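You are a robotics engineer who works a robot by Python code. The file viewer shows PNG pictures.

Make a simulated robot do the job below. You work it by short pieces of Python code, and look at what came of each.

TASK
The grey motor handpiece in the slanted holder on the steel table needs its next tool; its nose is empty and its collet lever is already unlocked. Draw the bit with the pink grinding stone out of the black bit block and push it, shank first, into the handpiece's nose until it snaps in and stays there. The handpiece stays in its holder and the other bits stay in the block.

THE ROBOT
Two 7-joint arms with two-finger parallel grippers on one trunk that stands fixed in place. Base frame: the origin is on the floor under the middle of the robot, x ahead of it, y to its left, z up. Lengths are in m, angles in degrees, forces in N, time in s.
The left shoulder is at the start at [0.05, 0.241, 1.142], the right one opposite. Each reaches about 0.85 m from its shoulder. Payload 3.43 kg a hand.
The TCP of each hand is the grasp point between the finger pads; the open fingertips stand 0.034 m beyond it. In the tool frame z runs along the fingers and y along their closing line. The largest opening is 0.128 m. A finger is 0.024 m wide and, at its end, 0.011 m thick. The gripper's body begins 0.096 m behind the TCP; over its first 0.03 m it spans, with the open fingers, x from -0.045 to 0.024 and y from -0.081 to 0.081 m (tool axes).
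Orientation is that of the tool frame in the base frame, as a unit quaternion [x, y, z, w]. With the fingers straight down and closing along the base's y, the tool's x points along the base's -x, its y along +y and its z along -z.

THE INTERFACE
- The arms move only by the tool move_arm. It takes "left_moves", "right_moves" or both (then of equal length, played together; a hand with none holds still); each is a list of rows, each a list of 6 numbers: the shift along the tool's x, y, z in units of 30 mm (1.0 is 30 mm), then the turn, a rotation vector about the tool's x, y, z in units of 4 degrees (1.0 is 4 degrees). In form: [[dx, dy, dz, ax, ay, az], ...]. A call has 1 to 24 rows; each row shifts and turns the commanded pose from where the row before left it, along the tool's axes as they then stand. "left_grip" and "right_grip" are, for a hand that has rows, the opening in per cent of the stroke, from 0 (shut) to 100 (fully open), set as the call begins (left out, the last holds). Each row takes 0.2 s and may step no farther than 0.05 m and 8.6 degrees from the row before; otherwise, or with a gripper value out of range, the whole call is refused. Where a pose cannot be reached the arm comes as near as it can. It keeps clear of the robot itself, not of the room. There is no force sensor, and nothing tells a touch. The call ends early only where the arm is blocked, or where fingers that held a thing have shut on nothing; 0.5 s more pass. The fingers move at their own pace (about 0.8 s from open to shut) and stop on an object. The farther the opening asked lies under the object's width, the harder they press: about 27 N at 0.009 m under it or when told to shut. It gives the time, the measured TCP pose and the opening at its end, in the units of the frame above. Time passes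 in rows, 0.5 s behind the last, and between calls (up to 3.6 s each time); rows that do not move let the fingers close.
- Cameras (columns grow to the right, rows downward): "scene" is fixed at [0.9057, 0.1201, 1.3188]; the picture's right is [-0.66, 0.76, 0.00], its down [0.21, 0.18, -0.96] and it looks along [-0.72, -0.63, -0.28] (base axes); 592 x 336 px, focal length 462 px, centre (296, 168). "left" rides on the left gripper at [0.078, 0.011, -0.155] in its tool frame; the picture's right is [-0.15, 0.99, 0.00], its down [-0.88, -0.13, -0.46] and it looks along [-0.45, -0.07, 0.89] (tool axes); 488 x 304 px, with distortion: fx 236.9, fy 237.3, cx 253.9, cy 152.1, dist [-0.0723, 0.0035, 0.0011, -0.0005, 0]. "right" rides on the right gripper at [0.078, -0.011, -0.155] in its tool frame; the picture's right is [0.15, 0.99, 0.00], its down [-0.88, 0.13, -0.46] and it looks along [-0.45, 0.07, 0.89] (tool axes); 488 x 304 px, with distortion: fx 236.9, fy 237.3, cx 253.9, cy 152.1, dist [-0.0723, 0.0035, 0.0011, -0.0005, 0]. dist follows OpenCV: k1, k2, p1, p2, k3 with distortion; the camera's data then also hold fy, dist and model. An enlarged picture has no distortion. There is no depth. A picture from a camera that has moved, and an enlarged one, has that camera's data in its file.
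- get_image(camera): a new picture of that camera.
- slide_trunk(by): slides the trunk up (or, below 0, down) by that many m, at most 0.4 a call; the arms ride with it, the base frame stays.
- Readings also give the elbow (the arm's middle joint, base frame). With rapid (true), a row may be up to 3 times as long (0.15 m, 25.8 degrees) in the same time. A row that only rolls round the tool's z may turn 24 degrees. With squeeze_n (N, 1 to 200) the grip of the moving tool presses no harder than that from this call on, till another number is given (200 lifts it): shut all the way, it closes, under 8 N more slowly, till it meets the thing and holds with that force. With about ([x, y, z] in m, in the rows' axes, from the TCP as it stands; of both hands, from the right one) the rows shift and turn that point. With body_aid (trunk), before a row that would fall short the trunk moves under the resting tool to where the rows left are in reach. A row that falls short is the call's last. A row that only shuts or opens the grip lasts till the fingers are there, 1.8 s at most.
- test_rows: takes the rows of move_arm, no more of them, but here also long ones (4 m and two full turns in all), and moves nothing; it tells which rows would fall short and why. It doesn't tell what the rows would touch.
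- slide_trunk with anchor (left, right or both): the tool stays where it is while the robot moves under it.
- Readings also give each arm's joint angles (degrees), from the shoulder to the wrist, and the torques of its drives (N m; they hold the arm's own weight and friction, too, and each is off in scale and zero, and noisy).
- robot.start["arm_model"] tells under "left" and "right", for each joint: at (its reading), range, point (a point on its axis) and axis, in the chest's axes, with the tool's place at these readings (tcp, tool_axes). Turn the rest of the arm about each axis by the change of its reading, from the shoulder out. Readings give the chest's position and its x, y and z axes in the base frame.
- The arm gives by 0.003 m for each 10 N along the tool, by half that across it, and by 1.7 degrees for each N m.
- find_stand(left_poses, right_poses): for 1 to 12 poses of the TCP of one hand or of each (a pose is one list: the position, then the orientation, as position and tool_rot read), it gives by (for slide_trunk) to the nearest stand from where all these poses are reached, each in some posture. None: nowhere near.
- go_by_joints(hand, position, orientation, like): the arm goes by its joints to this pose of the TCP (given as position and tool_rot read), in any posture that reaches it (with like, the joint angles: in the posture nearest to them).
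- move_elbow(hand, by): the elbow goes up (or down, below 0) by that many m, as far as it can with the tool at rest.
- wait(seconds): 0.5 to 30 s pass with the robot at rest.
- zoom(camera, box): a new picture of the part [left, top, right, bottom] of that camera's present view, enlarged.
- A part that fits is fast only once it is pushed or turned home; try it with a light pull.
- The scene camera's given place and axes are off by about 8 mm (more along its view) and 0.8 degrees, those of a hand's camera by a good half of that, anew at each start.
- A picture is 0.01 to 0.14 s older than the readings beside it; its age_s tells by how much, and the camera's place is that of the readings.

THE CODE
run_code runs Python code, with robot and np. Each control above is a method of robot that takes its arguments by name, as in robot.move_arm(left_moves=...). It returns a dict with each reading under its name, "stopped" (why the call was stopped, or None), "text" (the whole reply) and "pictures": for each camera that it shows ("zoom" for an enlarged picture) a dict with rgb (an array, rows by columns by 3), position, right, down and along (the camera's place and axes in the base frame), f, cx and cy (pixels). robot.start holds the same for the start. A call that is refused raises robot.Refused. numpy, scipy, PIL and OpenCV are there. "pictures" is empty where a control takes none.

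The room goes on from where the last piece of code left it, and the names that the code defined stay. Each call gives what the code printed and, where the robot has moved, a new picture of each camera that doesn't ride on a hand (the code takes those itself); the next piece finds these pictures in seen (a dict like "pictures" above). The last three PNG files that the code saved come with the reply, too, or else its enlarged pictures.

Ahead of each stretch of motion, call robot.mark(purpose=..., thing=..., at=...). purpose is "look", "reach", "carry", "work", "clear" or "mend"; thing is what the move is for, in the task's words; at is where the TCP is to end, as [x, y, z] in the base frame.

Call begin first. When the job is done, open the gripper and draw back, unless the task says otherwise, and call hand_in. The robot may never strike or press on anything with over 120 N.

Request:
begin()

```text
The code runs in /workdir/runs/start0.
time: 0.0
left_position: [0.3652, -0.0727, 1.107]
left_tool_rot: [0.001, 1.0, -0.001, 0.0]
left_gripper_width: 0.128
left_joint angles: [107.0, -2.6, -71.3, 81.4, 105.1, -109.5, 89.4]
left_joint torques: [11.39, 1.37, 5.77, -1.14, 0.0, 0.01, 0.0]
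left_elbow: [0.3434, 0.2094, 1.2372]
right_position: [0.3345, -0.5098, 1.1425]
right_tool_rot: [0.0, 1.0, 0.0, 0.001]
right_gripper_width: 0.1281
right_joint angles: [119.6, -7.4, 78.1, 90.5, 59.6, 103.7, 90.0]
right_joint torques: [9.41, -3.15, -4.73, -2.31, -0.07, 0.0, -0.03]
right_elbow: [0.3183, -0.2219, 1.2973]
trunk travel left (down, up): [-0.313, 0.088]
chest position: [-0.0006, -0.0006, 1.1421]
chest axes: [[1.0, 0.0002, 0.0], [-0.0002, 1.0, 0.0], [0.0, 0.0, 1.0]]
at 0 s; pictures: scene
```

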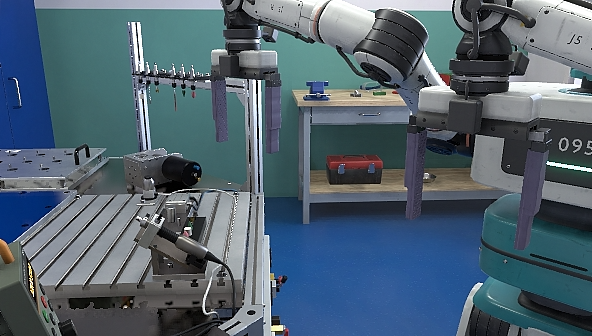

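```python
from PIL import Image
import json
def save(p,name,scale=1):
    im=Image.fromarray(p['rgb'])
    if scale!=1: im=im.resize((int(im.width*scale),int(im.height*scale)),Image.LANCZOS)
    im.save(name)
print(robot.start.keys())
print(robot.start['arm_model'])
r=robot.zoom(camera='scene',box=[110,160,270,320]); p=r['pictures']['zoom']; print({k:v for k,v in p.items() if k!='rgb'},p['rgb'].shape); save(p,'z.png')
for c in ['left','right']:
    r=robot.get_image(camera=c); p=r['pictures'][c]; print({k:v for k,v in p.items() if k!='rgb'}); save(p,c+'.png',2)
```

```text
dict_keys(['stopped', 'text', 'time', 'left_position', 'left_tool_rot', 'left_gripper_width', 'left_joint angles', 'left_joint torques', 'left_elbow', 'right_position', 'right_tool_rot', 'right_gripper_width', 'right_joint angles', 'right_joint torques', 'right_elbow', 'trunk travel left (down, up)', 'chest position', 'chest axes', 'pictures', 'arm_model'])
{'left': {'at': [107.05, -2.63, -71.32, 81.35, 105.09, -109.52, 89.44], 'range': [[-66.0, 170.0], [-23.0, 147.0], [-147.0, 147.0], [2.0, 144.0], [-164.0, 164.0], [-115.0, 115.0], [-172.0, 172.0]], 'point': [[0.05, 0.1767, 0.0], [0.05, 0.2411, 0.0], [0.1388, 0.2369, 0.0272], [0.3434, 0.208, 0.0966], [0.3636, 0.1195, 0.1336], [0.3656, -0.0728, 0.2018], [0.3656, -0.0728, 0.1468]], 'axis': [[0.0, -1.0, 0.0], [-0.2931, 0.0, 0.9561], [-0.9551, 0.0459, -0.2928], [0.2636, -0.3199, -0.91], [-0.0097, 0.9425, -0.3342], [-0.9999, -0.0102, 0.0001], [0.0001, 0.0001, 1.0]], 'slides': [False, False, False, False, False, False, False], 'tcp': [0.3655, -0.0728, -0.0342], 'tool_axes': [[-1.0, -0.0005, 0.0001], [-0.0005, 1.0, -0.0001], [-0.0001, -0.0001, -1.0]]}, 'right': {'at': [119.57, -7.39, 78.08, 90.5, 59.6, 103.73, 89.99], 'range': [[-66.0, 170.0], [-23.0, 147.0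], [-147.0, 147.0], [2.0, 144.0], [-164.0, 164.0], [-115.0, 115.0], [-172.0, 172.0]], 'point': [[0.05, -0.1768, 0.0], [0.05, -0.2412, 0.0], [0.1302, -0.2292, 0.0455], [0.3175, -0.2207, 0.1565], [0.3348, -0.3115, 0.1892], [0.3348, -0.5097, 0.2376], [0.3348, -0.5097, 0.1826]], 'axis': [[0.0, -1.0, 0.0], [0.4934, 0.0, -0.8698], [0.8626, 0.1286, 0.4894], [0.5059, -0.2048, -0.8379], [0.0, -0.9714, 0.2375], [1.0, 0.0, -0.0002], [-0.0002, -0.0001, -1.0]], 'slides': [False, False, False, False, False, False, False], 'tcp': [0.3348, -0.5097, 0.0016], 'tool_axes': [[-1.0, -0.0001, 0.0002], [-0.0001, 1.0, -0.0001], [-0.0002, -0.0001, -1.0]]}}
{'position': array([0.9057, 0.1201, 1.3188]), 'right': array([-0.6555,  0.7552,  0.    ]), 'down': array([ 0.2116,  0.1836, -0.96  ]), 'along': array([-0.725 , -0.6292, -0.2801]), 'f': 969.3, 'cx': 518.6, 'cy': 16.8, 'age_s': 0.105} (336, 592, 3)
{'position': array([ 0.2867, -0.0621,  1.2628]), 'right': array([ 1.464e-01,  9.892e-01, -7.000e-04]), 'down': array([ 0.8802, -0.1299,  0.4567]), 'along': array([ 0.4516, -0.0675, -0.8896]), 'f': 236.9, 'cx': 253.9, 'cy': 152.1, 'fy': 237.3, 'dist': array([-0.0723,  0.0035,  0.0011, -0.0005,  0.    ]), 'model': 'radial', 'age_s': 0.092}
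{'position': array([ 0.2565, -0.5203,  1.2985]), 'right': array([-0.1465,  0.9892, -0.    ]), 'down': array([0.8805, 0.1305, 0.4559]), 'along': array([ 0.451 ,  0.0668, -0.89  ]), 'f': 236.9, 'cx': 253.9, 'cy': 152.1, 'fy': 237.3, 'dist': array([-0.0723,  0.0035,  0.0011, -0.0005,  0.    ]), 'model': 'radial', 'age_s': 0.115}
at 0 s; pictures: z.png, left.png, right.png
```

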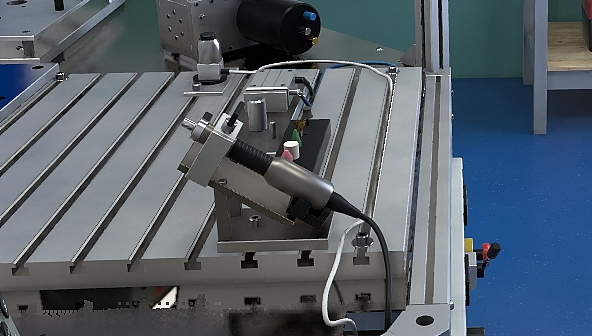

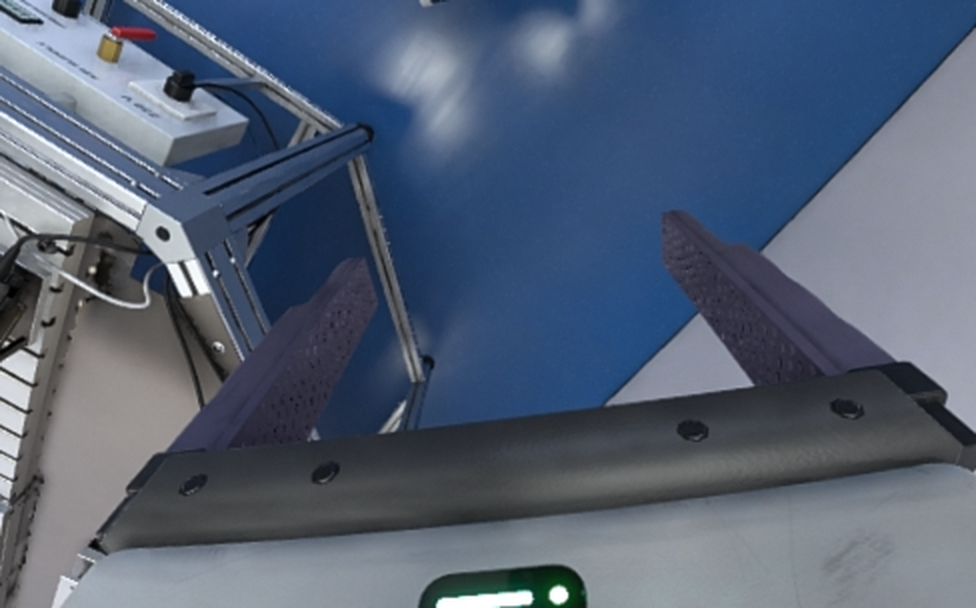

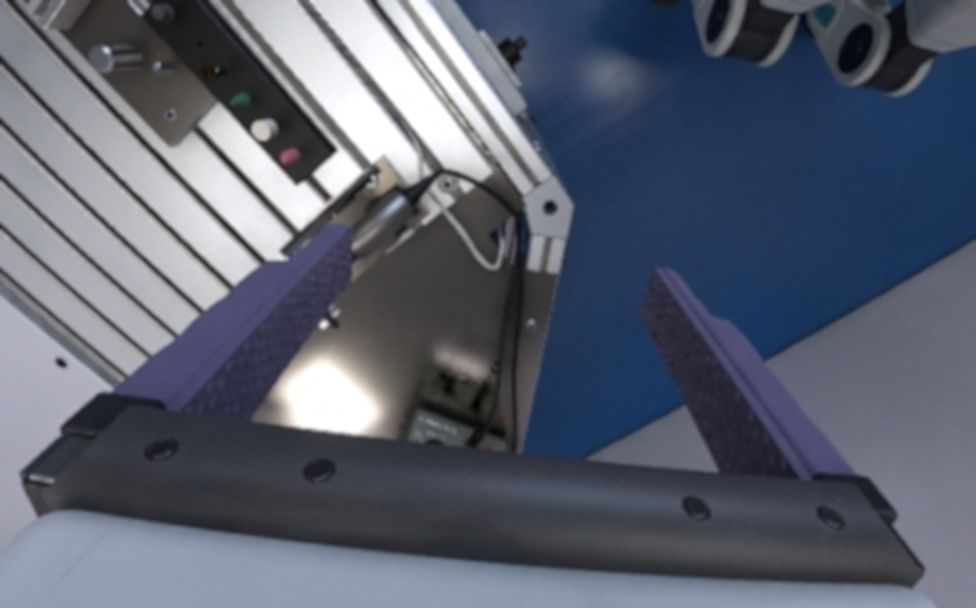

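```python
Z={}
def zoom(cam,box,name,scale=2):
    r=robot.zoom(camera=cam,box=box); p=r['pictures']['zoom']; Z[name]=p; save(p,name+'.png',scale)
    print(name,{k:(np.round(v,4).tolist() if isinstance(v,np.ndarray) else v) for k,v in p.items() if k!='rgb'},p['rgb'].shape)
    return p
zoom('scene',[126,203,226,278],'s1')
zoom('right',[60,20,200,110],'r1')
zoom('right',[120,70,260,190],'r2')
```

```text
s1 {'position': [0.9057, 0.1201, 1.3188], 'right': [-0.6555, 0.7552, 0.0], 'down': [0.2116, 0.1836, -0.96], 'along': [-0.725, -0.6292, -0.2801], 'f': 2067.9, 'cx': 833.6, 'cy': -156.8, 'age_s': 0.105} (336, 592, 3)
r1 {'position': [0.2565, -0.5203, 1.2985], 'right': [-0.1465, 0.9892, -0.0], 'down': [0.8805, 0.1305, 0.4559], 'along': [0.451, 0.0668, -0.89], 'f': 721.4, 'cx': 646.9, 'cy': 437.1, 'age_s': 0.115} (308, 488, 3)
r2 {'position': [0.2565, -0.5203, 1.2985], 'right': [-0.1465, 0.9892, -0.0], 'down': [0.8805, 0.1305, 0.4559], 'along': [0.451, 0.0668, -0.89], 'f': 591.0, 'cx': 408.9, 'cy': 211.6, 'age_s': 0.115} (308, 488, 3)
at 0 s; pictures: s1.png, r1.png, r2.png
```

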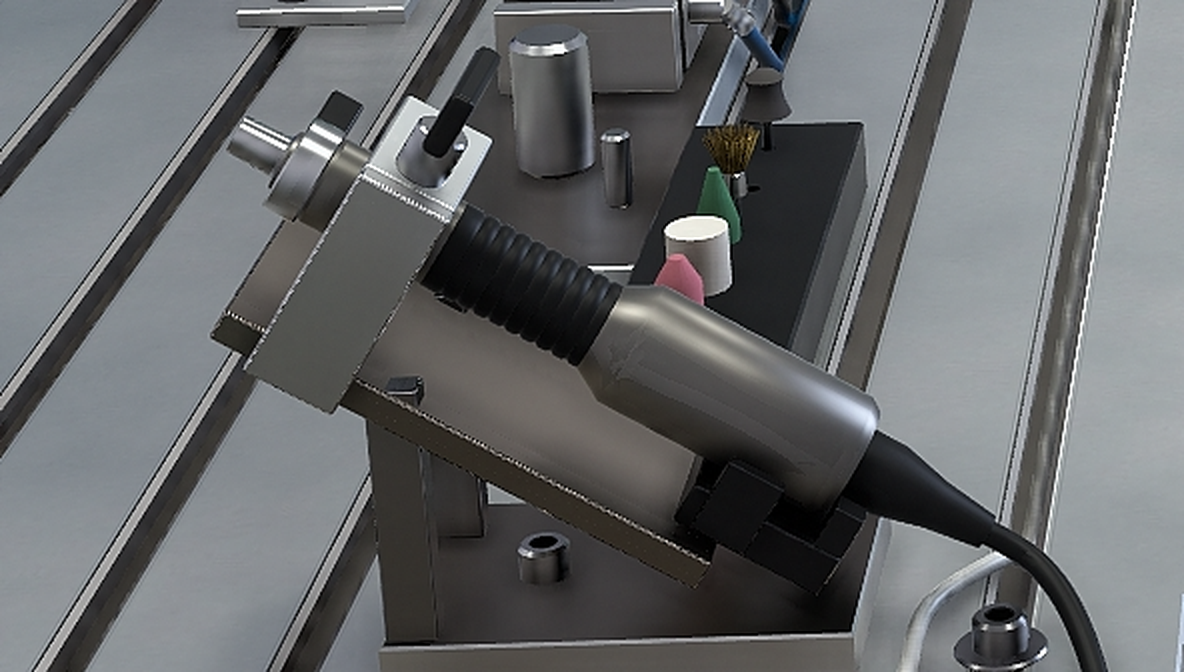

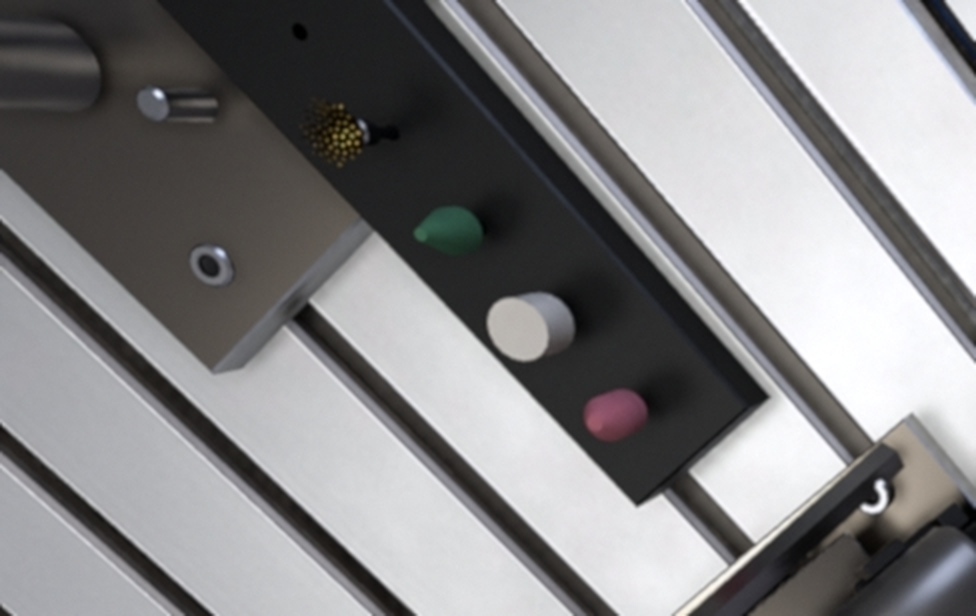

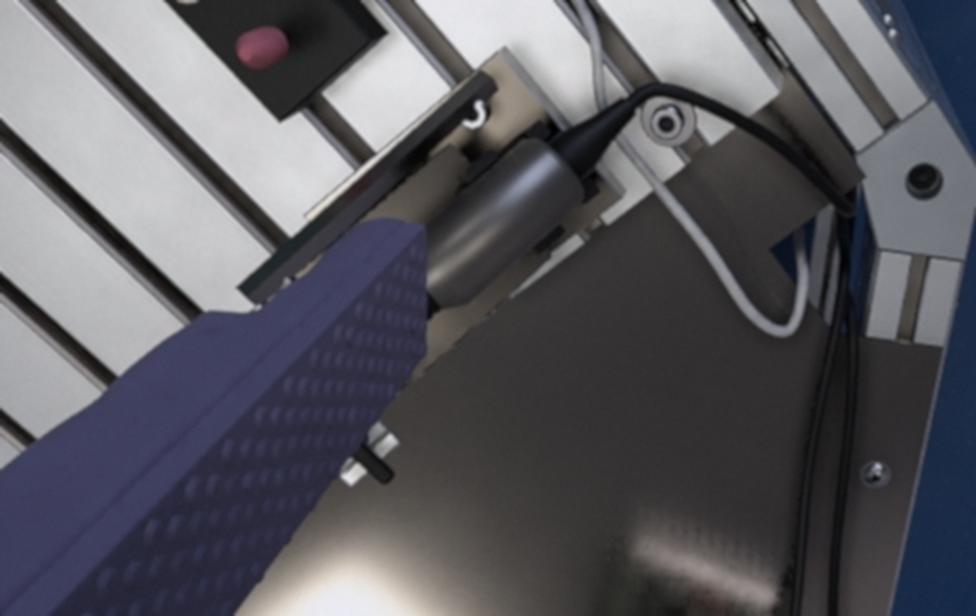

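```python
from scipy.spatial.transform import Rotation as Rot
import cv2
np.set_printoptions(precision=4,suppress=True)
def ray(p,u,v,s=2):
    u=u/s; v=v/s
    if 'dist' in p and p.get('dist') is not None and np.any(p['dist']):
        K=np.array([[p['f'],0,p['cx']],[0,p['fy'],p['cy']],[0,0,1]])
        x,y=cv2.undistortPoints(np.array([[[u,v]]],float),K,np.array(p['dist']))[0,0]
    else:
        x=(u-p['cx'])/p['f']; y=(v-p['cy'])/p['f']
    d=p['along']+x*p['right']+y*p['down']
    return np.array(p['position']),d/np.linalg.norm(d)
def tri(rays):
    A=np.zeros((3,3));b=np.zeros(3)
    for o,d in rays:
        M=np.eye(3)-np.outer(d,d);A+=M;b+=M@o
    X=np.linalg.solve(A,b)
    return X,[float(np.round(np.linalg.norm(np.cross(X-o,d))*1000,2)) for o,d in rays]
def proj(p,X,s=2):
    d=np.array(X)-p['position']; z=d@p['along']
    return np.array([p['cx']+p['f']*(d@p['right'])/z,p['cy']+p['f']*(d@p['down'])/z])*s
def onz(r,z):
    o,d=r; return o+d*(z-o[2])/d[2]
for n,a,b in [('pink',(678,256),(595,422)),('white',(697,228),(517,328)),('green',(713,168),(420,234)),('pin',(616,133),(152,103))]:
    print(n,tri([ray(Z['s1'],*a),ray(Z['r1'],*b)]))
for n,a,b in [('bolt',(1000,614),(667,123)),('cable boot end',(990,533),(634,100)),('thumb',(437,147),(385,475))]:
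    print(n,tri([ray(Z['s1'],*a),ray(Z['r2'],*b)]))
zoom('scene',[126,206,176,256],'s2')
zoom('scene',[0,130,300,336],'s3')
zoom('right',[0,0,244,200],'r3')
```

```text
pink (array([ 0.3501, -0.6946,  0.8937]), [3.92, 3.92])
white (array([ 0.3295, -0.7156,  0.8885]), [4.08, 4.08])
green (array([ 0.3091, -0.7358,  0.893 ]), [4.05, 4.05])
pin (array([ 0.2896, -0.808 ,  0.8776]), [4.12, 4.12])
bolt (array([ 0.3638, -0.5588,  0.8479]), [4.03, 4.03])
cable boot end (array([ 0.3547, -0.5709,  0.8606]), [3.19, 3.19])
thumb (array([ 0.4555, -0.6255,  0.9752]), [3.12, 3.12])
s2 {'position': [0.9057, 0.1201, 1.3188], 'right': [-0.6555, 0.7552, 0.0], 'down': [0.2116, 0.1836, -0.96], 'along': [-0.725, -0.6292, -0.2801], 'f': 3101.8, 'cx': 1270.4, 'cy': -255.4, 'age_s': 0.105} (336, 592, 3)
s3 {'position': [0.9057, 0.1201, 1.3188], 'right': [-0.6555, 0.7552, 0.0], 'down': [0.2116, 0.1836, -0.96], 'along': [-0.725, -0.6292, -0.2801], 'f': 752.9, 'cx': 482.8, 'cy': 62.0, 'age_s': 0.105} (336, 592, 3)
r3 {'position': [0.2565, -0.5203, 1.2985], 'right': [-0.1465, 0.9892, -0.0], 'down': [0.8805, 0.1305, 0.4559], 'along': [0.451, 0.0668, -0.89], 'f': 318.9, 'cx': 397.4, 'cy': 237.5, 'age_s': 0.115} (308, 488, 3)
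at 0 s; pictures: s2.png, s3.png, r3.png
```

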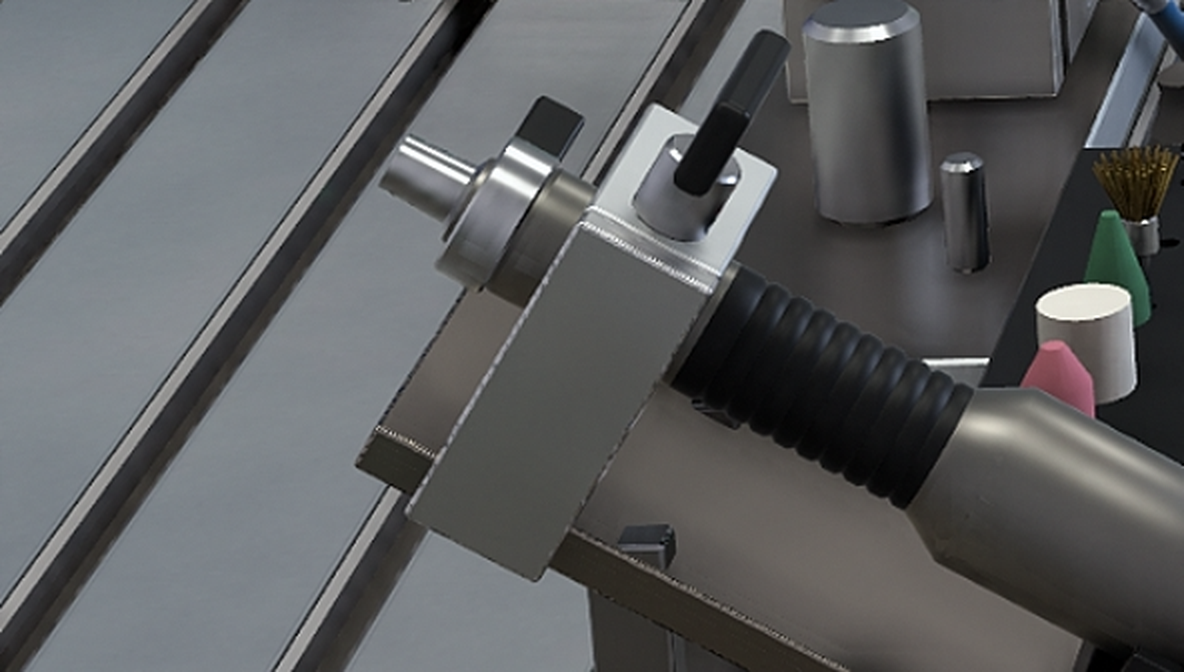

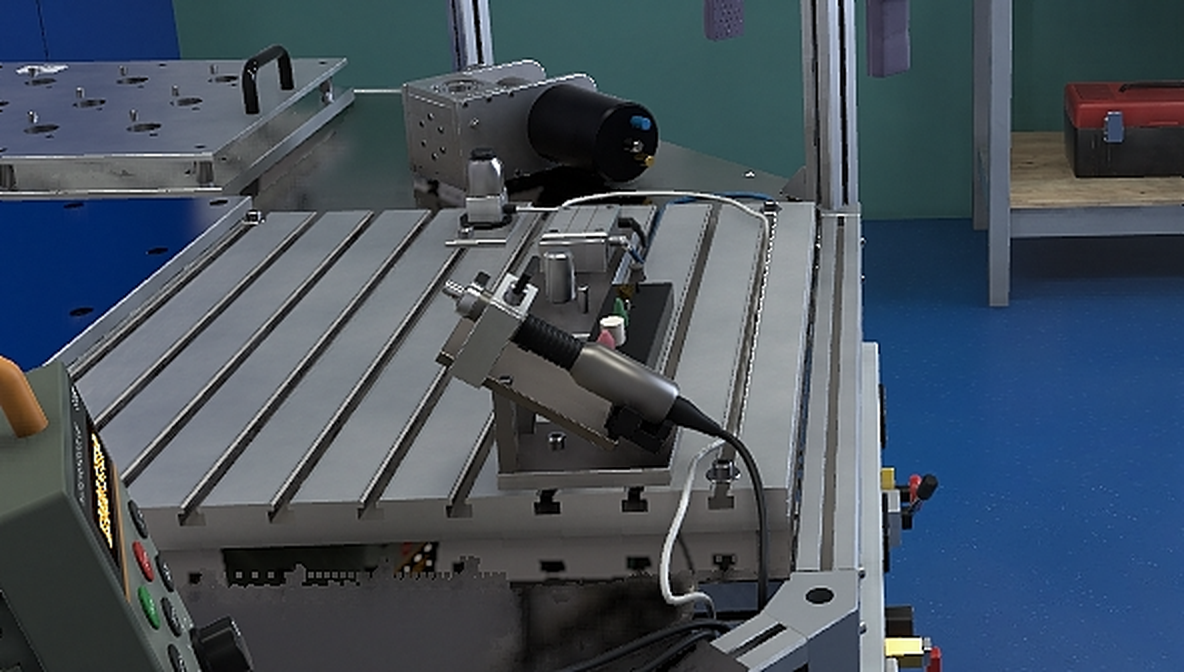

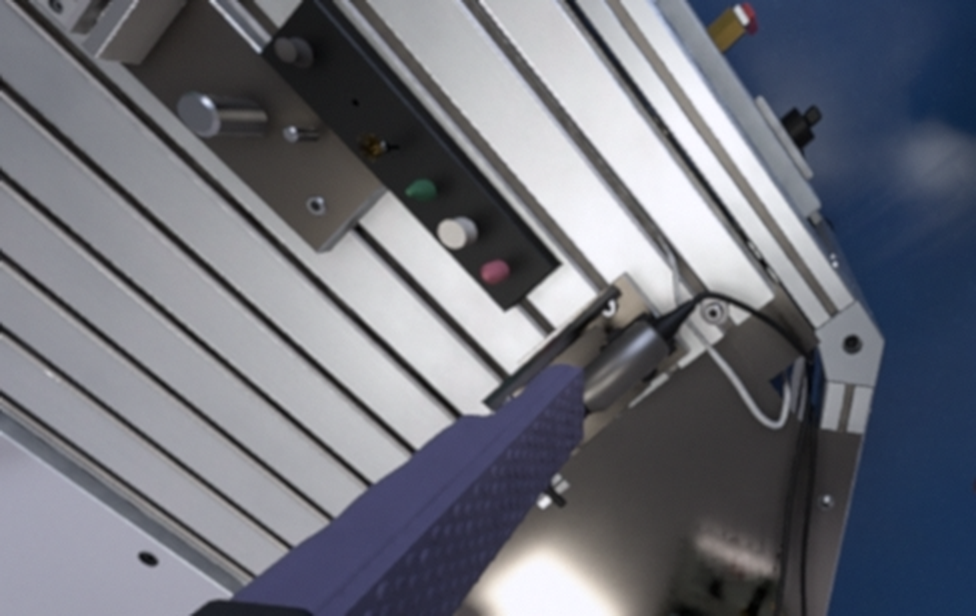

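```python
zoom('scene',[195,70,295,160],'s4')
zoom('scene',[390,120,560,255],'s5')
zoom('right',[130,90,380,240],'r4')
```

```text
s4 {'position': [0.9057, 0.1201, 1.3188], 'right': [-0.6555, 0.7552, 0.0], 'down': [0.2116, 0.1836, -0.96], 'along': [-0.725, -0.6292, -0.2801], 'f': 1723.2, 'cx': 486.4, 'cy': 365.9, 'age_s': 0.105} (336, 592, 3)
s5 {'position': [0.9057, 0.1201, 1.3188], 'right': [-0.6555, 0.7552, 0.0], 'down': [0.2116, 0.1836, -0.96], 'along': [-0.725, -0.6292, -0.2801], 'f': 1148.8, 'cx': -144.7, 'cy': 119.5, 'age_s': 0.105} (336, 592, 3)
r4 {'position': [0.2565, -0.5203, 1.2985], 'right': [-0.1465, 0.9892, -0.0], 'down': [0.8805, 0.1305, 0.4559], 'along': [0.451, 0.0668, -0.89], 'f': 448.3, 'cx': 241.4, 'cy': 128.8, 'age_s': 0.115} (308, 488, 3)
at 0 s; pictures: s4.png, s5.png, r4.png
```

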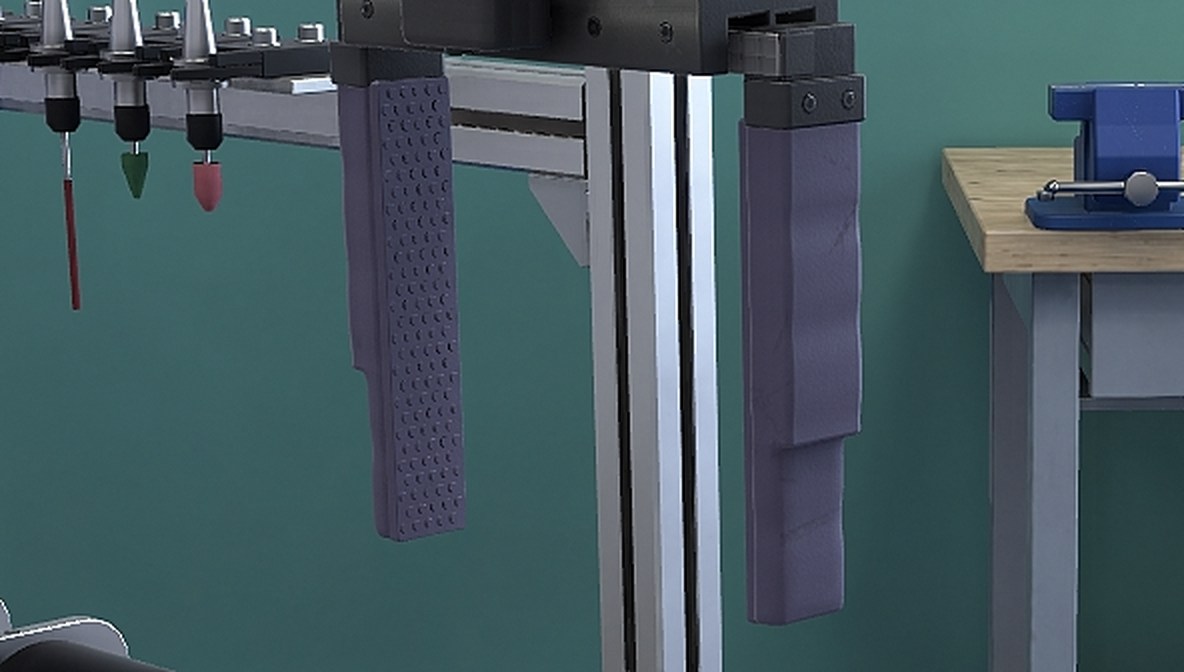

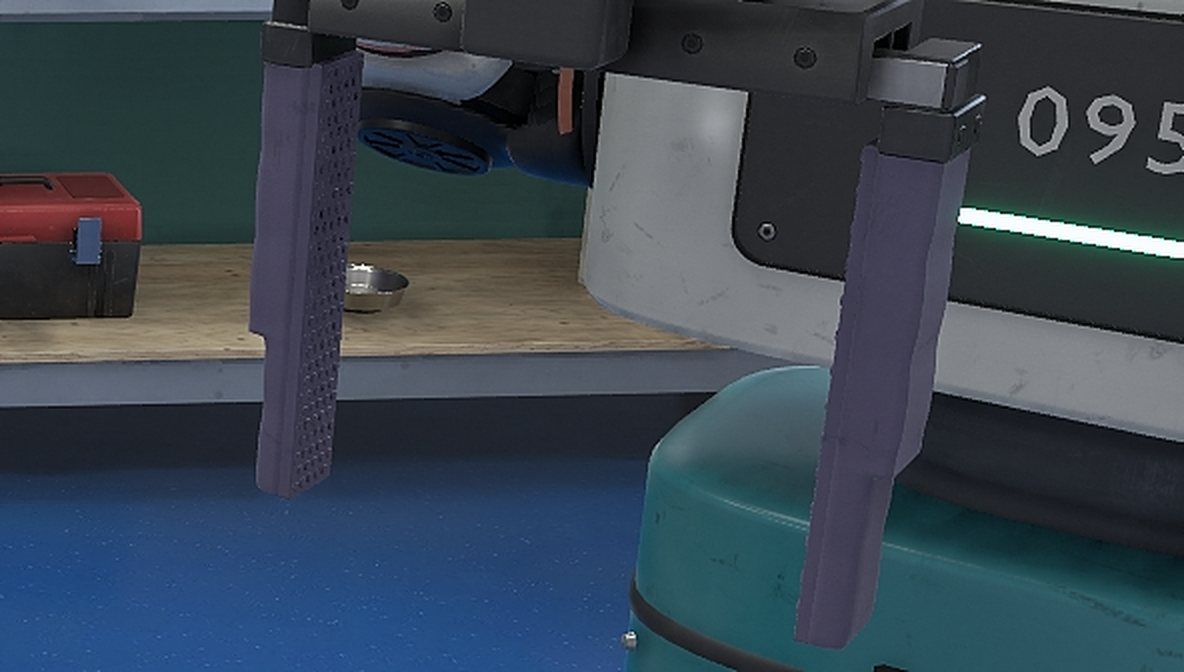

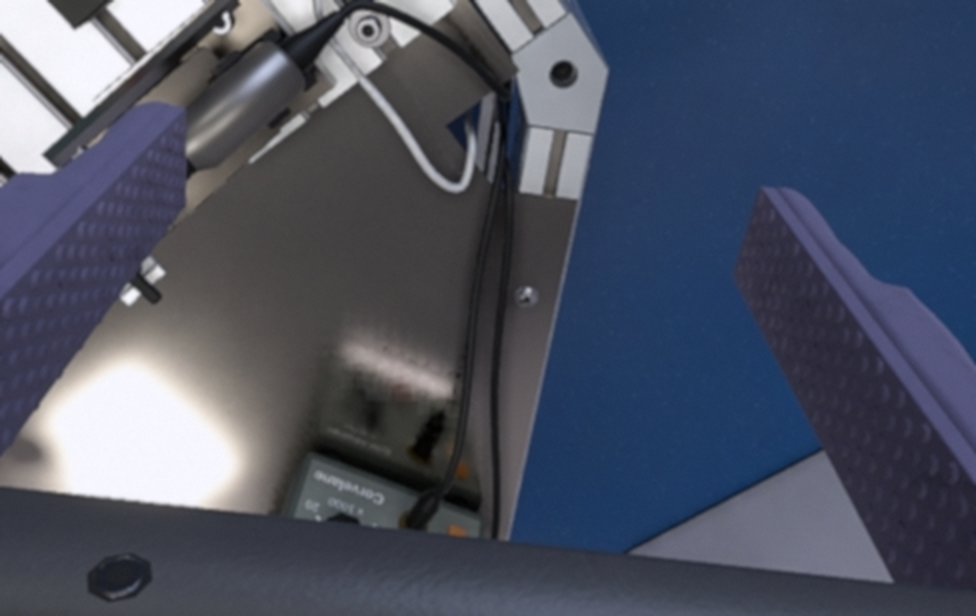

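```python
S=robot.start
def pose(r,h='right'): return np.array(r[h+'_position']),Rot.from_quat(r[h+'_tool_rot']).as_matrix()
for h,ims in [('right',['s4','r4']),('left',['s5'])]:
    P,R=pose(S,h)
    for im in ims:
        for y in (-.064,.064):
            for x in (-.012,.012):
                print(h,im,x,y,proj(Z[im],P+R@np.array([x,y,.034])))
for n,a,b in [('hexhole',('s3',819,596),('r2',923,180)),('plate corner rear',('s1',854,634),('r2',625,190)),('body end ctr',('s1',860,462),('r2',560,160)),('block far corner',('s1',864,123),('r3',320,0)),('table corner',('s3',790,490),('r2',782,93))]:
    print(n,tri([ray(Z[a[0]],*a[1:]),ray(Z[b[0]],*b[1:])]))
# axis planes
def plane(p,a,b):
    o,d1=ray(p,*a);_,d2=ray(p,*b);n=np.cross(d1,d2);return o,n/np.linalg.norm(n)
o1,n1=plane(Z['s1'],(237,132),(990,533))
o2,n2=plane(Z['r2'],(634,100),(425,275))
ax=np.cross(n1,n2);ax/=np.linalg.norm(ax);ax*=np.sign(ax[2]);print(ax,np.degrees(np.arcsin(ax[2])),np.degrees(np.arctan2(ax[1],ax[0])))
o,d=ray(Z['s1'],237,132); t=((o2-o)@n2)/(d@n2); print('nose',o+t*d)
a=onz(ray(Z['r3'],0,165),.83);b=onz(ray(Z['r3'],365,480),.83);print(a,b,np.degrees(np.arctan2(*(b-a)[1::-1])))
print(S['text'])
```

```text
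right s4 -0.012 -0.064 [370.178  564.0557]
right s4 0.012 -0.064 [440.6489 548.3499]
right s4 -0.012 0.064 [717.1279 646.3191]
right s4 0.012 0.064 [787.162  627.3936]
right r4 -0.012 -0.064 [195.205 195.455]
right r4 0.012 -0.064 [195.4702  94.9323]
right r4 -0.012 0.064 [735.4819 267.695 ]
right r4 0.012 0.064 [764.304  175.2075]
left s5 -0.012 -0.064 [281.5743 526.6079]
left s5 0.012 -0.064 [323.2673 500.2347]
left s5 -0.012 0.064 [783.8923 672.7101]
left s5 0.012 0.064 [815.8427 637.862 ]
hexhole (array([ 0.3824, -0.4533,  0.8053]), [3.98, 3.98])
plate corner rear (array([ 0.3925, -0.5735,  0.8494]), [2.68, 2.68])
body end ctr (array([ 0.3748, -0.5927,  0.8797]), [3.8, 3.8])
block far corner (array([ 0.2202, -0.7875,  0.8641]), [4.12, 4.12])
table corner (array([ 0.3478, -0.5163,  0.8367]), [5.33, 5.33])
[ 0.5835 -0.6089  0.5373] 32.50115101805719 -46.22165898154892
nose [ 0.4652 -0.6864  0.9635]
[ 0.3432 -1.0384  0.83  ] [ 0.5507 -0.8368  0.83  ] 44.17611656298105
time: 0.0
left_position: [0.3652, -0.0727, 1.107]
left_tool_rot: [0.001, 1.0, -0.001, 0.0]
left_gripper_width: 0.128
left_joint angles: [107.0, -2.6, -71.3, 81.4, 105.1, -109.5, 89.4]
left_joint torques: [11.39, 1.37, 5.77, -1.14, 0.0, 0.01, 0.0]
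left_elbow: [0.3434, 0.2094, 1.2372]
right_position: [0.3345, -0.5098, 1.1425]
right_tool_rot: [0.0, 1.0, 0.0, 0.001]
right_gripper_width: 0.1281
right_joint angles: [119.6, -7.4, 78.1, 90.5, 59.6, 103.7, 90.0]
right_joint torques: [9.41, -3.15, -4.73, -2.31, -0.07, 0.0, -0.03]
right_elbow: [0.3183, -0.2219, 1.2973]
trunk travel left (down, up): [-0.313, 0.088]
chest position: [-0.0006, -0.0006, 1.1421]
chest axes: [[1.0, 0.0002, 0.0], [-0.0002, 1.0, 0.0], [0.0, 0.0, 1.0]]
at 0 s; pictures: none, as the robot has not moved
```

```python
p=zoom('scene',[390,20,580,160],'s6')
P,R=pose(S,'left'); print(proj(p,P+R@np.array([.078,.011,-.155])))
p=zoom('scene',[190,0,310,100],'s7')
P,R=pose(S,'right'); print(proj(p,P+R@np.array([.078,-.011,-.155])))
p=zoom('scene',[190,220,310,336],'s8')
```

```text
s6 {'position': [0.9057, 0.1201, 1.3188], 'right': [-0.6555, 0.7552, 0.0], 'down': [0.2116, 0.1836, -0.96], 'along': [-0.725, -0.6292, -0.2801], 'f': 1107.8, 'cx': -118.4, 'cy': 355.2, 'age_s': 0.105} (336, 592, 3)
[791.5733 290.5247]
s7 {'position': [0.9057, 0.1201, 1.3188], 'right': [-0.6555, 0.7552, 0.0], 'down': [0.2116, 0.1836, -0.96], 'along': [-0.725, -0.6292, -0.2801], 'f': 1550.9, 'cx': 450.6, 'cy': 564.5, 'age_s': 0.105} (336, 592, 3)
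[695.905  302.5636]
s8 {'position': [0.9057, 0.1201, 1.3188], 'right': [-0.6555, 0.7552, 0.0], 'down': [0.2116, 0.1836, -0.96], 'along': [-0.725, -0.6292, -0.2801], 'f': 1337.0, 'cx': 429.2, 'cy': -150.6, 'age_s': 0.105} (336, 592, 3)
at 0 s; pictures: s6.png, s7.png, s8.png
```

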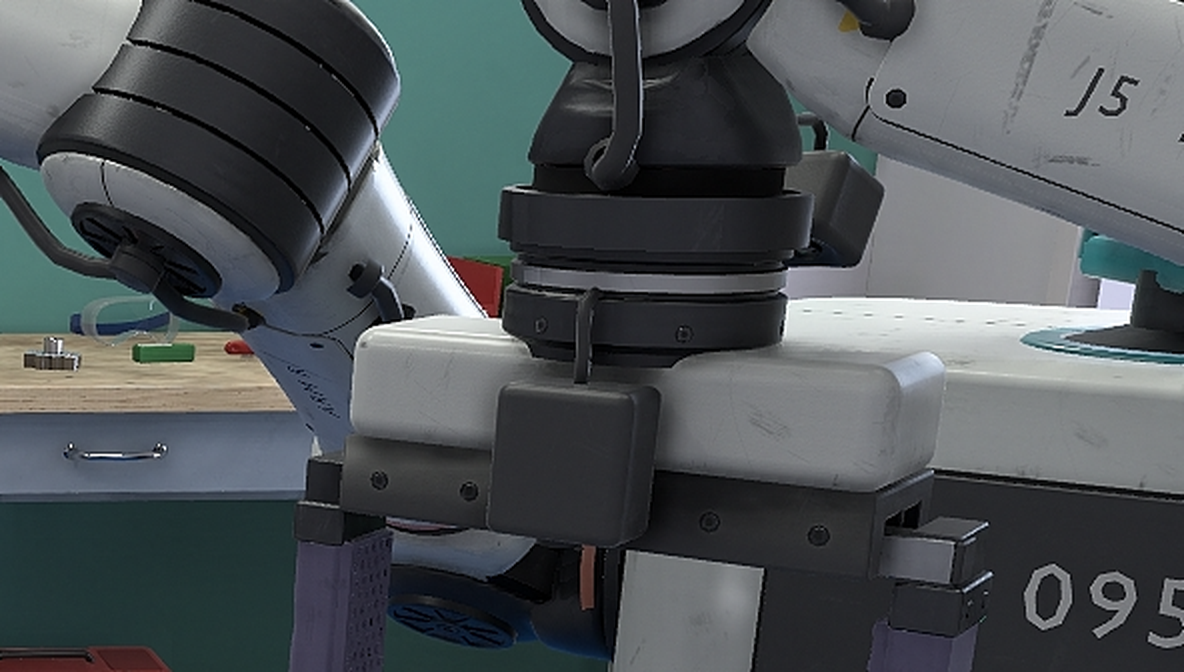

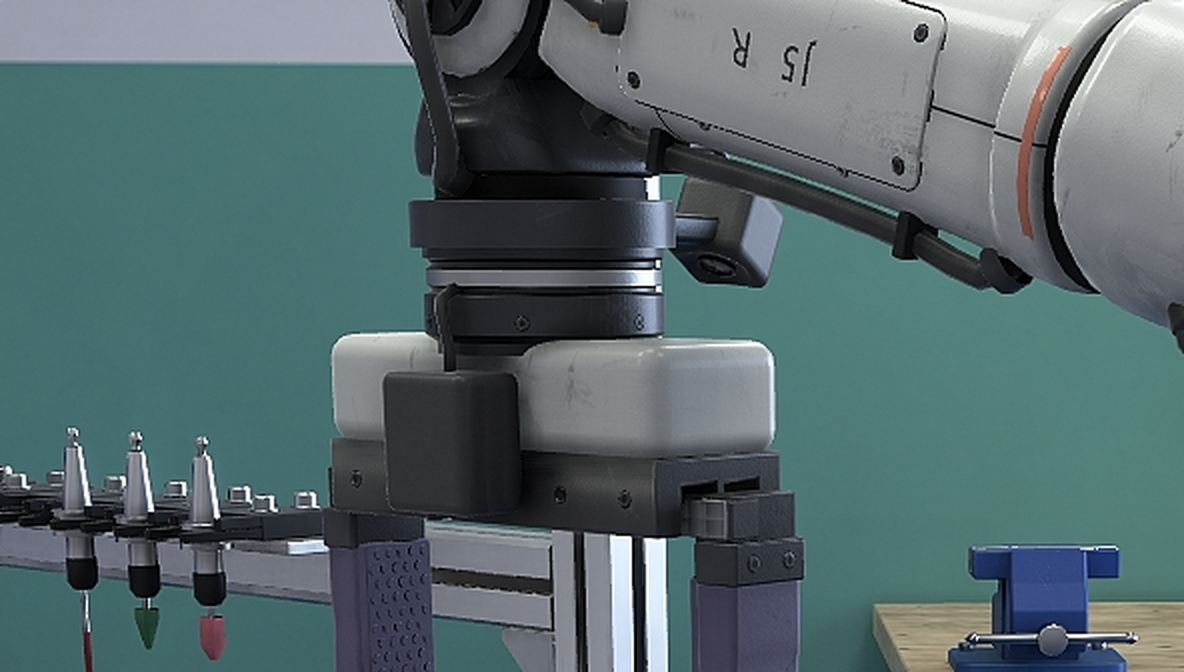

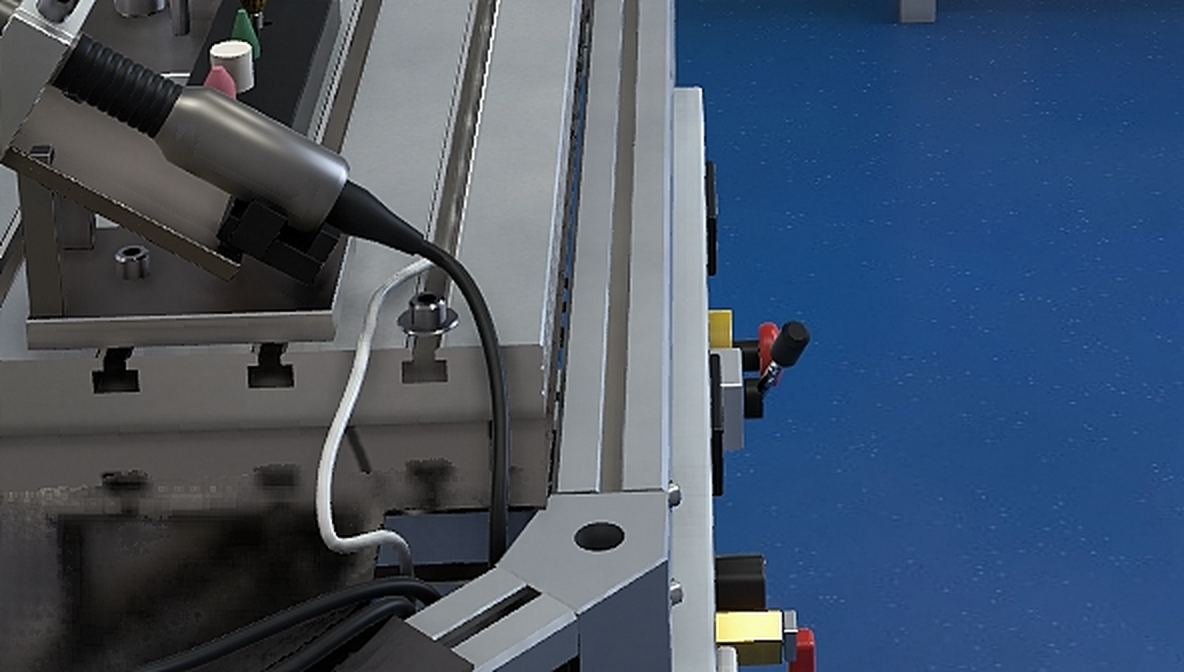

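```python
from scipy.optimize import least_squares
AM=S['arm_model']['right']
def fk(q,chest=np.array([-0.0006,-0.0006,1.1421]),all_=False):
    Rm=np.eye(3);t=np.zeros(3);pts=[]
    for i in range(7):
        a=np.array(AM['axis'][i]);a=a/np.linalg.norm(a);p=np.array(AM['point'][i])
        pts.append(Rm@p+t+chest)
        Ri=Rot.from_rotvec(a*np.radians(q[i]-AM['at'][i])).as_matrix()
        t=Rm@(p-Ri@p)+t;Rm=Rm@Ri
    P=Rm@np.array(AM['tcp'])+t+chest;Rr=Rm@np.array(AM['tool_axes']).T
    return (P,Rr,np.array(pts)) if all_ else (P,Rr)
rng_=np.array(AM['range'])
def ik(P,R,q0,chest=np.array([-0.0006,-0.0006,1.1421])):
    def f(q):
        p,r=fk(q,chest);return np.r_[(p-P)*1000,Rot.from_matrix(r@R.T).as_rotvec()*300,(q-q0)*0.01]
    s=least_squares(f,np.clip(q0,rng_[:,0]+1.1,rng_[:,1]-1.1),bounds=(rng_[:,0]+1,rng_[:,1]-1));return s.x,np.linalg.norm(s.fun[:6])
def Rtool(az,tilt):
    # tool z leans 'tilt' deg from straight down toward azimuth az ; camera (x) on the robot side / below
    u=np.array([np.cos(np.radians(az)),np.sin(np.radians(az)),0]);t=np.radians(tilt)
    z=u*np.sin(t)+np.array([0,0,-1])*np.cos(t);x=-u*np.cos(t)+np.array([0,0,-1])*np.sin(t)
    return np.c_[x,np.cross(z,x),z]
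def rows_between(P0,R0,poses):
    rows=[]
    for P,R in poses:
        rows.append(np.r_[R0.T@(P-P0)/0.03,np.degrees(Rot.from_matrix(R0.T@R).as_rotvec())/4].tolist());P0,R0=P,R
    return rows
def interp(P0,R0,P1,R1,n):
    rv=Rot.from_matrix(R0.T@R1).as_rotvec()
    return [(P0+(P1-P0)*s,R0@Rot.from_rotvec(rv*s).as_matrix()) for s in np.arange(1,n+1)/n]
stone=np.array([0.352,-0.697,0.879]);nose=np.array([0.468,-0.691,0.958])
P0,R0=pose(S);q0=np.array(S['right_joint angles'])
for al in (65,70,75,80):
    Rg=Rtool(-46,al);Pg=stone-Rg[:,2]*0.026
    Ri=Rtool(-46,al-57.5);Pi=nose+ax*0.06-Ri[:,2]*0.026
    q=q0.copy()
    for P,R in interp(P0,R0,Pg,Rg,8): q,e=ik(P,R,q)
    print(al,'grasp',q.round(0),round(e,2),fk(q,all_=True)[2][[3,5]].round(3).tolist())
    for P,R in interp(Pg,Rg,Pi,Ri,6): q,e=ik(P,R,q)
    print(al,'ins',q.round(0),round(e,2),fk(q,all_=True)[2][[3,5]].round(3).tolist())
    r=robot.test_rows(right_moves=rows_between(P0,R0,[(Pg+[0,0,.05],Rg),(Pg,Rg),(Pg+[0,0,.05],Rg),(Pi,Ri),(Pi-ax*.045,Ri)]));print(r['text'])
```

```text
65 grasp [128.  38. 134. 118. 163.  66.  20.] 0.02 [[0.243, -0.446, 1.274], [0.187, -0.526, 0.99]]
65 ins [151.  38. 146.  68. 163. -49.   6.] 102.47 [[0.178, -0.44, 1.343], [0.38, -0.64, 1.245]]
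right hand would fall short: row 4, 5 (row 4: joint 3, 5 at its end (1 is at the shoulder); short by 0.062 m and 18.0 degrees; another posture of the arm reaches the last pose; with body_aid the robot looks for a place from which the rows are in reach)
70 grasp [133.  48. 137. 117. 163.  72.   8.] 0.02 [[0.203, -0.482, 1.266], [0.181, -0.52, 0.969]]
70 ins [151.  37. 146.  70. 163. -44.   7.] 86.46 [[0.179, -0.438, 1.345], [0.381, -0.634, 1.24]]
right hand would fall short: row 4, 5 (row 4: joint 3, 5 at its end (1 is at the shoulder); short by 0.052 m and 16.0 degrees; another posture of the arm reaches the last pose; with body_aid the robot looks for a place from which the rows are in reach)
75 grasp [131.  53. 140. 116. 163.  79.   4.] 0.01 [[0.195, -0.496, 1.246], [0.176, -0.515, 0.947]]
75 ins [151.  37. 146.  72. 163. -40.   8.] 70.65 [[0.181, -0.435, 1.346], [0.382, -0.628, 1.234]]
right hand would fall short: row 4, 5 (row 4: joint 3, 5 at its end (1 is at the shoulder); short by 0.043 m and 13.0 degrees; another posture of the arm reaches the last pose; with body_aid the robot looks for a place from which the rows are in reach)
80 grasp [126.  56. 145. 114. 163.  85.   2.] 0.0 [[0.193, -0.505, 1.224], [0.173, -0.511, 0.924]]
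80 ins [114.  24. 108.  49.  65.  64. 156.] 0.0 [[0.305, -0.384, 1.247], [0.433, -0.655, 1.232]]
right hand would fall short: row 4, 5 (row 4: joint 3, 5 at its end (1 is at the shoulder); short by 0.033 m and 10.0 degrees; another posture of the arm reaches the last pose; with body_aid the robot looks for a place from which the rows are in reach)
at 0 s; pictures: scene
```

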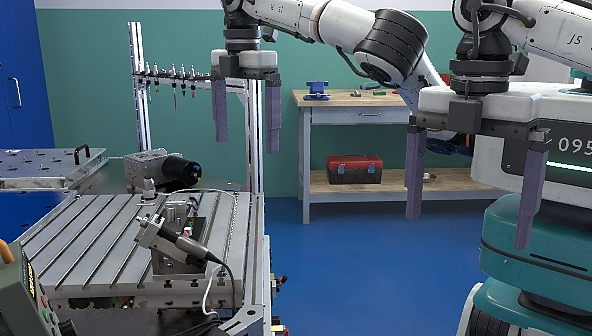

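```python
AX=[np.array(a)/np.linalg.norm(a) for a in AM['axis']];PT=[np.array(p) for p in AM['point']]
KK=[np.array([[0,-a[2],a[1]],[a[2],0,-a[0]],[-a[1],a[0],0]]) for a in AX]
C0=np.array([-0.0006,-0.0006,1.1421])
def fk(q,chest=C0,all_=False):
    Rm=np.eye(3);t=np.zeros(3);pts=[];axs=[]
    for i in range(7):
        p=PT[i];pts.append(Rm@p+t+chest);axs.append(Rm@AX[i])
        th=np.radians(q[i]-AM['at'][i]);Ri=np.eye(3)+np.sin(th)*KK[i]+(1-np.cos(th))*KK[i]@KK[i]
        t=Rm@(p-Ri@p)+t;Rm=Rm@Ri
    P=Rm@np.array(AM['tcp'])+t+chest;Rr=Rm@np.array(AM['tool_axes']).T
    return (P,Rr,np.array(pts),np.array(axs)) if all_ else (P,Rr)
def ikd(P,R,q,chest=C0,it=30):
    q=np.array(q,float)
    for k in range(it):
        p,r,pts,axs=fk(q,chest,True)
        e=np.r_[P-p,Rot.from_matrix(R@r.T).as_rotvec()*0.3]
        if np.linalg.norm(e)<1e-5:break
        J=np.r_[np.cross(axs,p-pts).T,axs.T*0.3]
        dq=J.T@np.linalg.solve(J@J.T+1e-5*np.eye(6),e);m=np.abs(dq).max()
        if m>.4:dq*=.4/m
        q=np.clip(q+np.degrees(dq),rng_[:,0]+1,rng_[:,1]-1)
    return q,np.linalg.norm(e)*1000
def sols(P,R,chest=C0,n=60):
    rs=np.random.RandomState(0);out=[]
    for i in range(n):
        q,e=ikd(P,R,rs.uniform(rng_[:,0],rng_[:,1]),chest,60)
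        if e<.1 and all(np.abs(q-o).max()>15 for o in out):out.append(q)
    return sorted(out,key=lambda q:(q[5]>0,q[2]))
al=75
Rg=Rtool(-46,al);Pg=stone-Rg[:,2]*0.026
Ri=Rtool(-46,al-57.5);Pi=nose+ax*0.06-Ri[:,2]*0.026
for dz in (0,-0.1):
  for nm,P,R in [('grasp',Pg,Rg),('ins',Pi,Ri)]:
    print(dz,nm)
    for q in sols(P,R,C0+[0,0,dz]): print('  ',q.round(0),fk(q,C0+[0,0,dz],True)[2][3].round(2))
```

```text
0 grasp
   [ 130.  139. -141.  116.  -18.  -38.   79.] [-0.12 -0.45  0.99]
   [ 31. 106. -88. 116. -28. -63. 146.] [ 0.02 -0.55  1.2 ]
   [ 13. 107. -75. 116. -27. -65. 151.] [ 0.04 -0.54  1.21]
   [-33. 118. -45. 116. -22. -74. 171.] [ 0.13 -0.52  1.24]
   [ -54.  131.  -39.  116.  -15.  -80. -171.] [ 0.22 -0.48  1.24]
   [-62.  50.  39. 116. -24. -42.  97.] [-0.11 -0.49  1.04]
   [-28.  20.  47. 116.   6. -35.  28.] [-0.07 -0.36  0.88]
   [-20.  13.  51. 116.  14. -36.  12.] [-0.04 -0.33  0.86]
   [ -9.   6.  58. 116.  22. -41. -10.] [ 0.01 -0.29  0.84]
   [  2.  -0.  67. 116.  27. -46. -27.] [ 0.07 -0.26  0.83]
   [ 14.  -4.  75. 116.  29. -52. -42.] [ 0.13 -0.24  0.84]
   [ 28.  -7.  86. 116.  29. -59. -58.] [ 0.2  -0.23  0.87]
   [ 56.  -3. 108. 116.  23. -72. -86.] [ 0.3  -0.24  0.96]
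   [  71.    3.  118.  116.   17.  -78. -102.] [ 0.34 -0.28  1.03]
   [169.  70. 123. 116. -25. -69. 160.] [ 0.08 -0.54  1.23]
   [  90.   17.  131.  116.    6.  -83. -126.] [ 0.34 -0.35  1.13]
   [147.  62. 135. 116. -22. -74. 171.] [ 0.13 -0.52  1.24]
   [ 39. 106. -95. 116. 151.  62. -36.] [ 0.01 -0.55  1.19]
   [ 15. 107. -76. 116. 153.  65. -29.] [ 0.04 -0.54  1.21]
   [-47. 126. -40. 116. 162.  78.   2.] [ 0.18 -0.5   1.25]
   [ -10.    6.   58.  116. -158.   40.  171.] [ 0.01 -0.29  0.84]
   [  20.   -6.   80.  116. -151.   55.  131.] [ 0.16 -0.23  0.85]
   [  52.   -4.  105.  116. -156.   71.   98.] [ 0.29 -0.24  0.95]
0 ins
   [ 119.   61. -128.   35.  103.  -78.   16.] [ 0.2  -0.51  1.21]
   [ 81.  56. -23.  35.  32. -97.   8.] [ 0.23 -0.49  1.13]
   [-52. 135. -12.  35. 163. -65.   4.] [ 0.23 -0.47  1.26]
   [  79.   46.    9.   35.   -1. -100.   -1.] [ 0.26 -0.47  1.12]
   [-52. 127.  14.  35. 134. -69.  12.] [ 0.21 -0.49  1.24]
   [-55. 123.  31.  35. 119. -73.  15.] [ 0.2  -0.5   1.23]
   [ 88.  34.  52.  35. -51. -93. -15.] [ 0.3  -0.43  1.15]
   [-62. 119.  55.  35. 101. -78.  17.] [ 0.2  -0.51  1.21]
   [ 98.  30.  77.  35. -81. -84. -19.] [ 0.31 -0.41  1.18]
   [ 112.   30.  109.   35. -121.  -72.  -16.] [ 0.29 -0.41  1.23]
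   [ 117.   62. -122.   35.  -81.   79. -163.] [ 0.2  -0.51  1.21]
   [ 107.   63.  -97.   35.  -97.   84. -163.] [ 0.2  -0.51  1.19]
   [  94.   62.  -66.   35. -117.   90. -165.] [ 0.21 -0.51  1.16]
   [  83.   58.  -33.   35. -140.   96. -170.] [ 0.22 -0.5   1.14]
   [ -51.  129.    5.   35.  -36.   67. -171.] [ 0.22 -0.48  1.25]
   [ -54.  123.   28.   35.  -59.   72. -166.] [ 0.2  -0.5   1.23]
   [ 88.  34.  49.  35. 132.  94. 166.] [ 0.3  -0.43  1.15]
   [ 93.  31.  64.  35. 114.  89. 163.] [ 0.3  -0.42  1.16]
   [103.  29.  88.  35.  85.  80. 161.] [ 0.3  -0.41  1.2 ]
   [108.  30. 101.  35.  70.  75. 162.] [ 0.3  -0.41  1.22]
   [114.  31. 114.  35.  53.  71. 165.] [ 0.29 -0.42  1.24]
   [118.  33. 126.  35.  38.  68. 168.] [ 0.28 -0.42  1.25]
-0.1 grasp
   [ 139.  144. -125.  125.   12.  -48.   44.] [-0.1  -0.44  0.85]
   [  81.  123. -106.  125.   -9.  -47.  106.] [-0.1  -0.51  1.06]
   [ 33. 122. -79. 125. -18. -53. 139.] [-0.03 -0.52  1.17]
   [  3. 128. -64. 125. -20. -60. 160.] [ 0.05 -0.5   1.22]
   [ -30.  142.  -55.  125.  -19.  -69. -171.] [ 0.18 -0.44  1.24]
   [-65.  48.  59. 125.   2. -46.  74.] [-0.12 -0.48  0.95]
   [ -9.  17.  60. 125.  20. -59.   2.] [ 0.02 -0.35  0.75]
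   [  9.   8.  66. 125.  20. -66. -19.] [ 0.1  -0.31  0.74]
   [ 25.   3.  74. 125.  18. -71. -37.] [ 0.18 -0.28  0.76]
   [ 51.  -1.  89. 125.  12. -79. -63.] [ 0.29 -0.26  0.85]
   [ 75.   1. 102. 125.   4. -82. -89.] [ 0.35 -0.27  0.96]
   [ 100.   10.  115.  125.   -5.  -82. -116.] [ 0.35 -0.31  1.09]
   [ 32. 122. -78. 125. 162.  54. -40.] [-0.02 -0.51  1.17]
   [ 16. 125. -70. 125. 161.  57. -30.] [ 0.01 -0.51  1.2 ]
   [-37. 146. -55. 125. 162.  72.  16.] [ 0.21 -0.43  1.23]
   [ -14.   21.   58.  125. -161.   57. -171.] [-0.01 -0.37  0.76]
   [  23.    3.   73.  125. -161.   71.  145.] [ 0.17 -0.28  0.76]
-0.1 ins
at 0 s; pictures: none, as the robot has not moved
```

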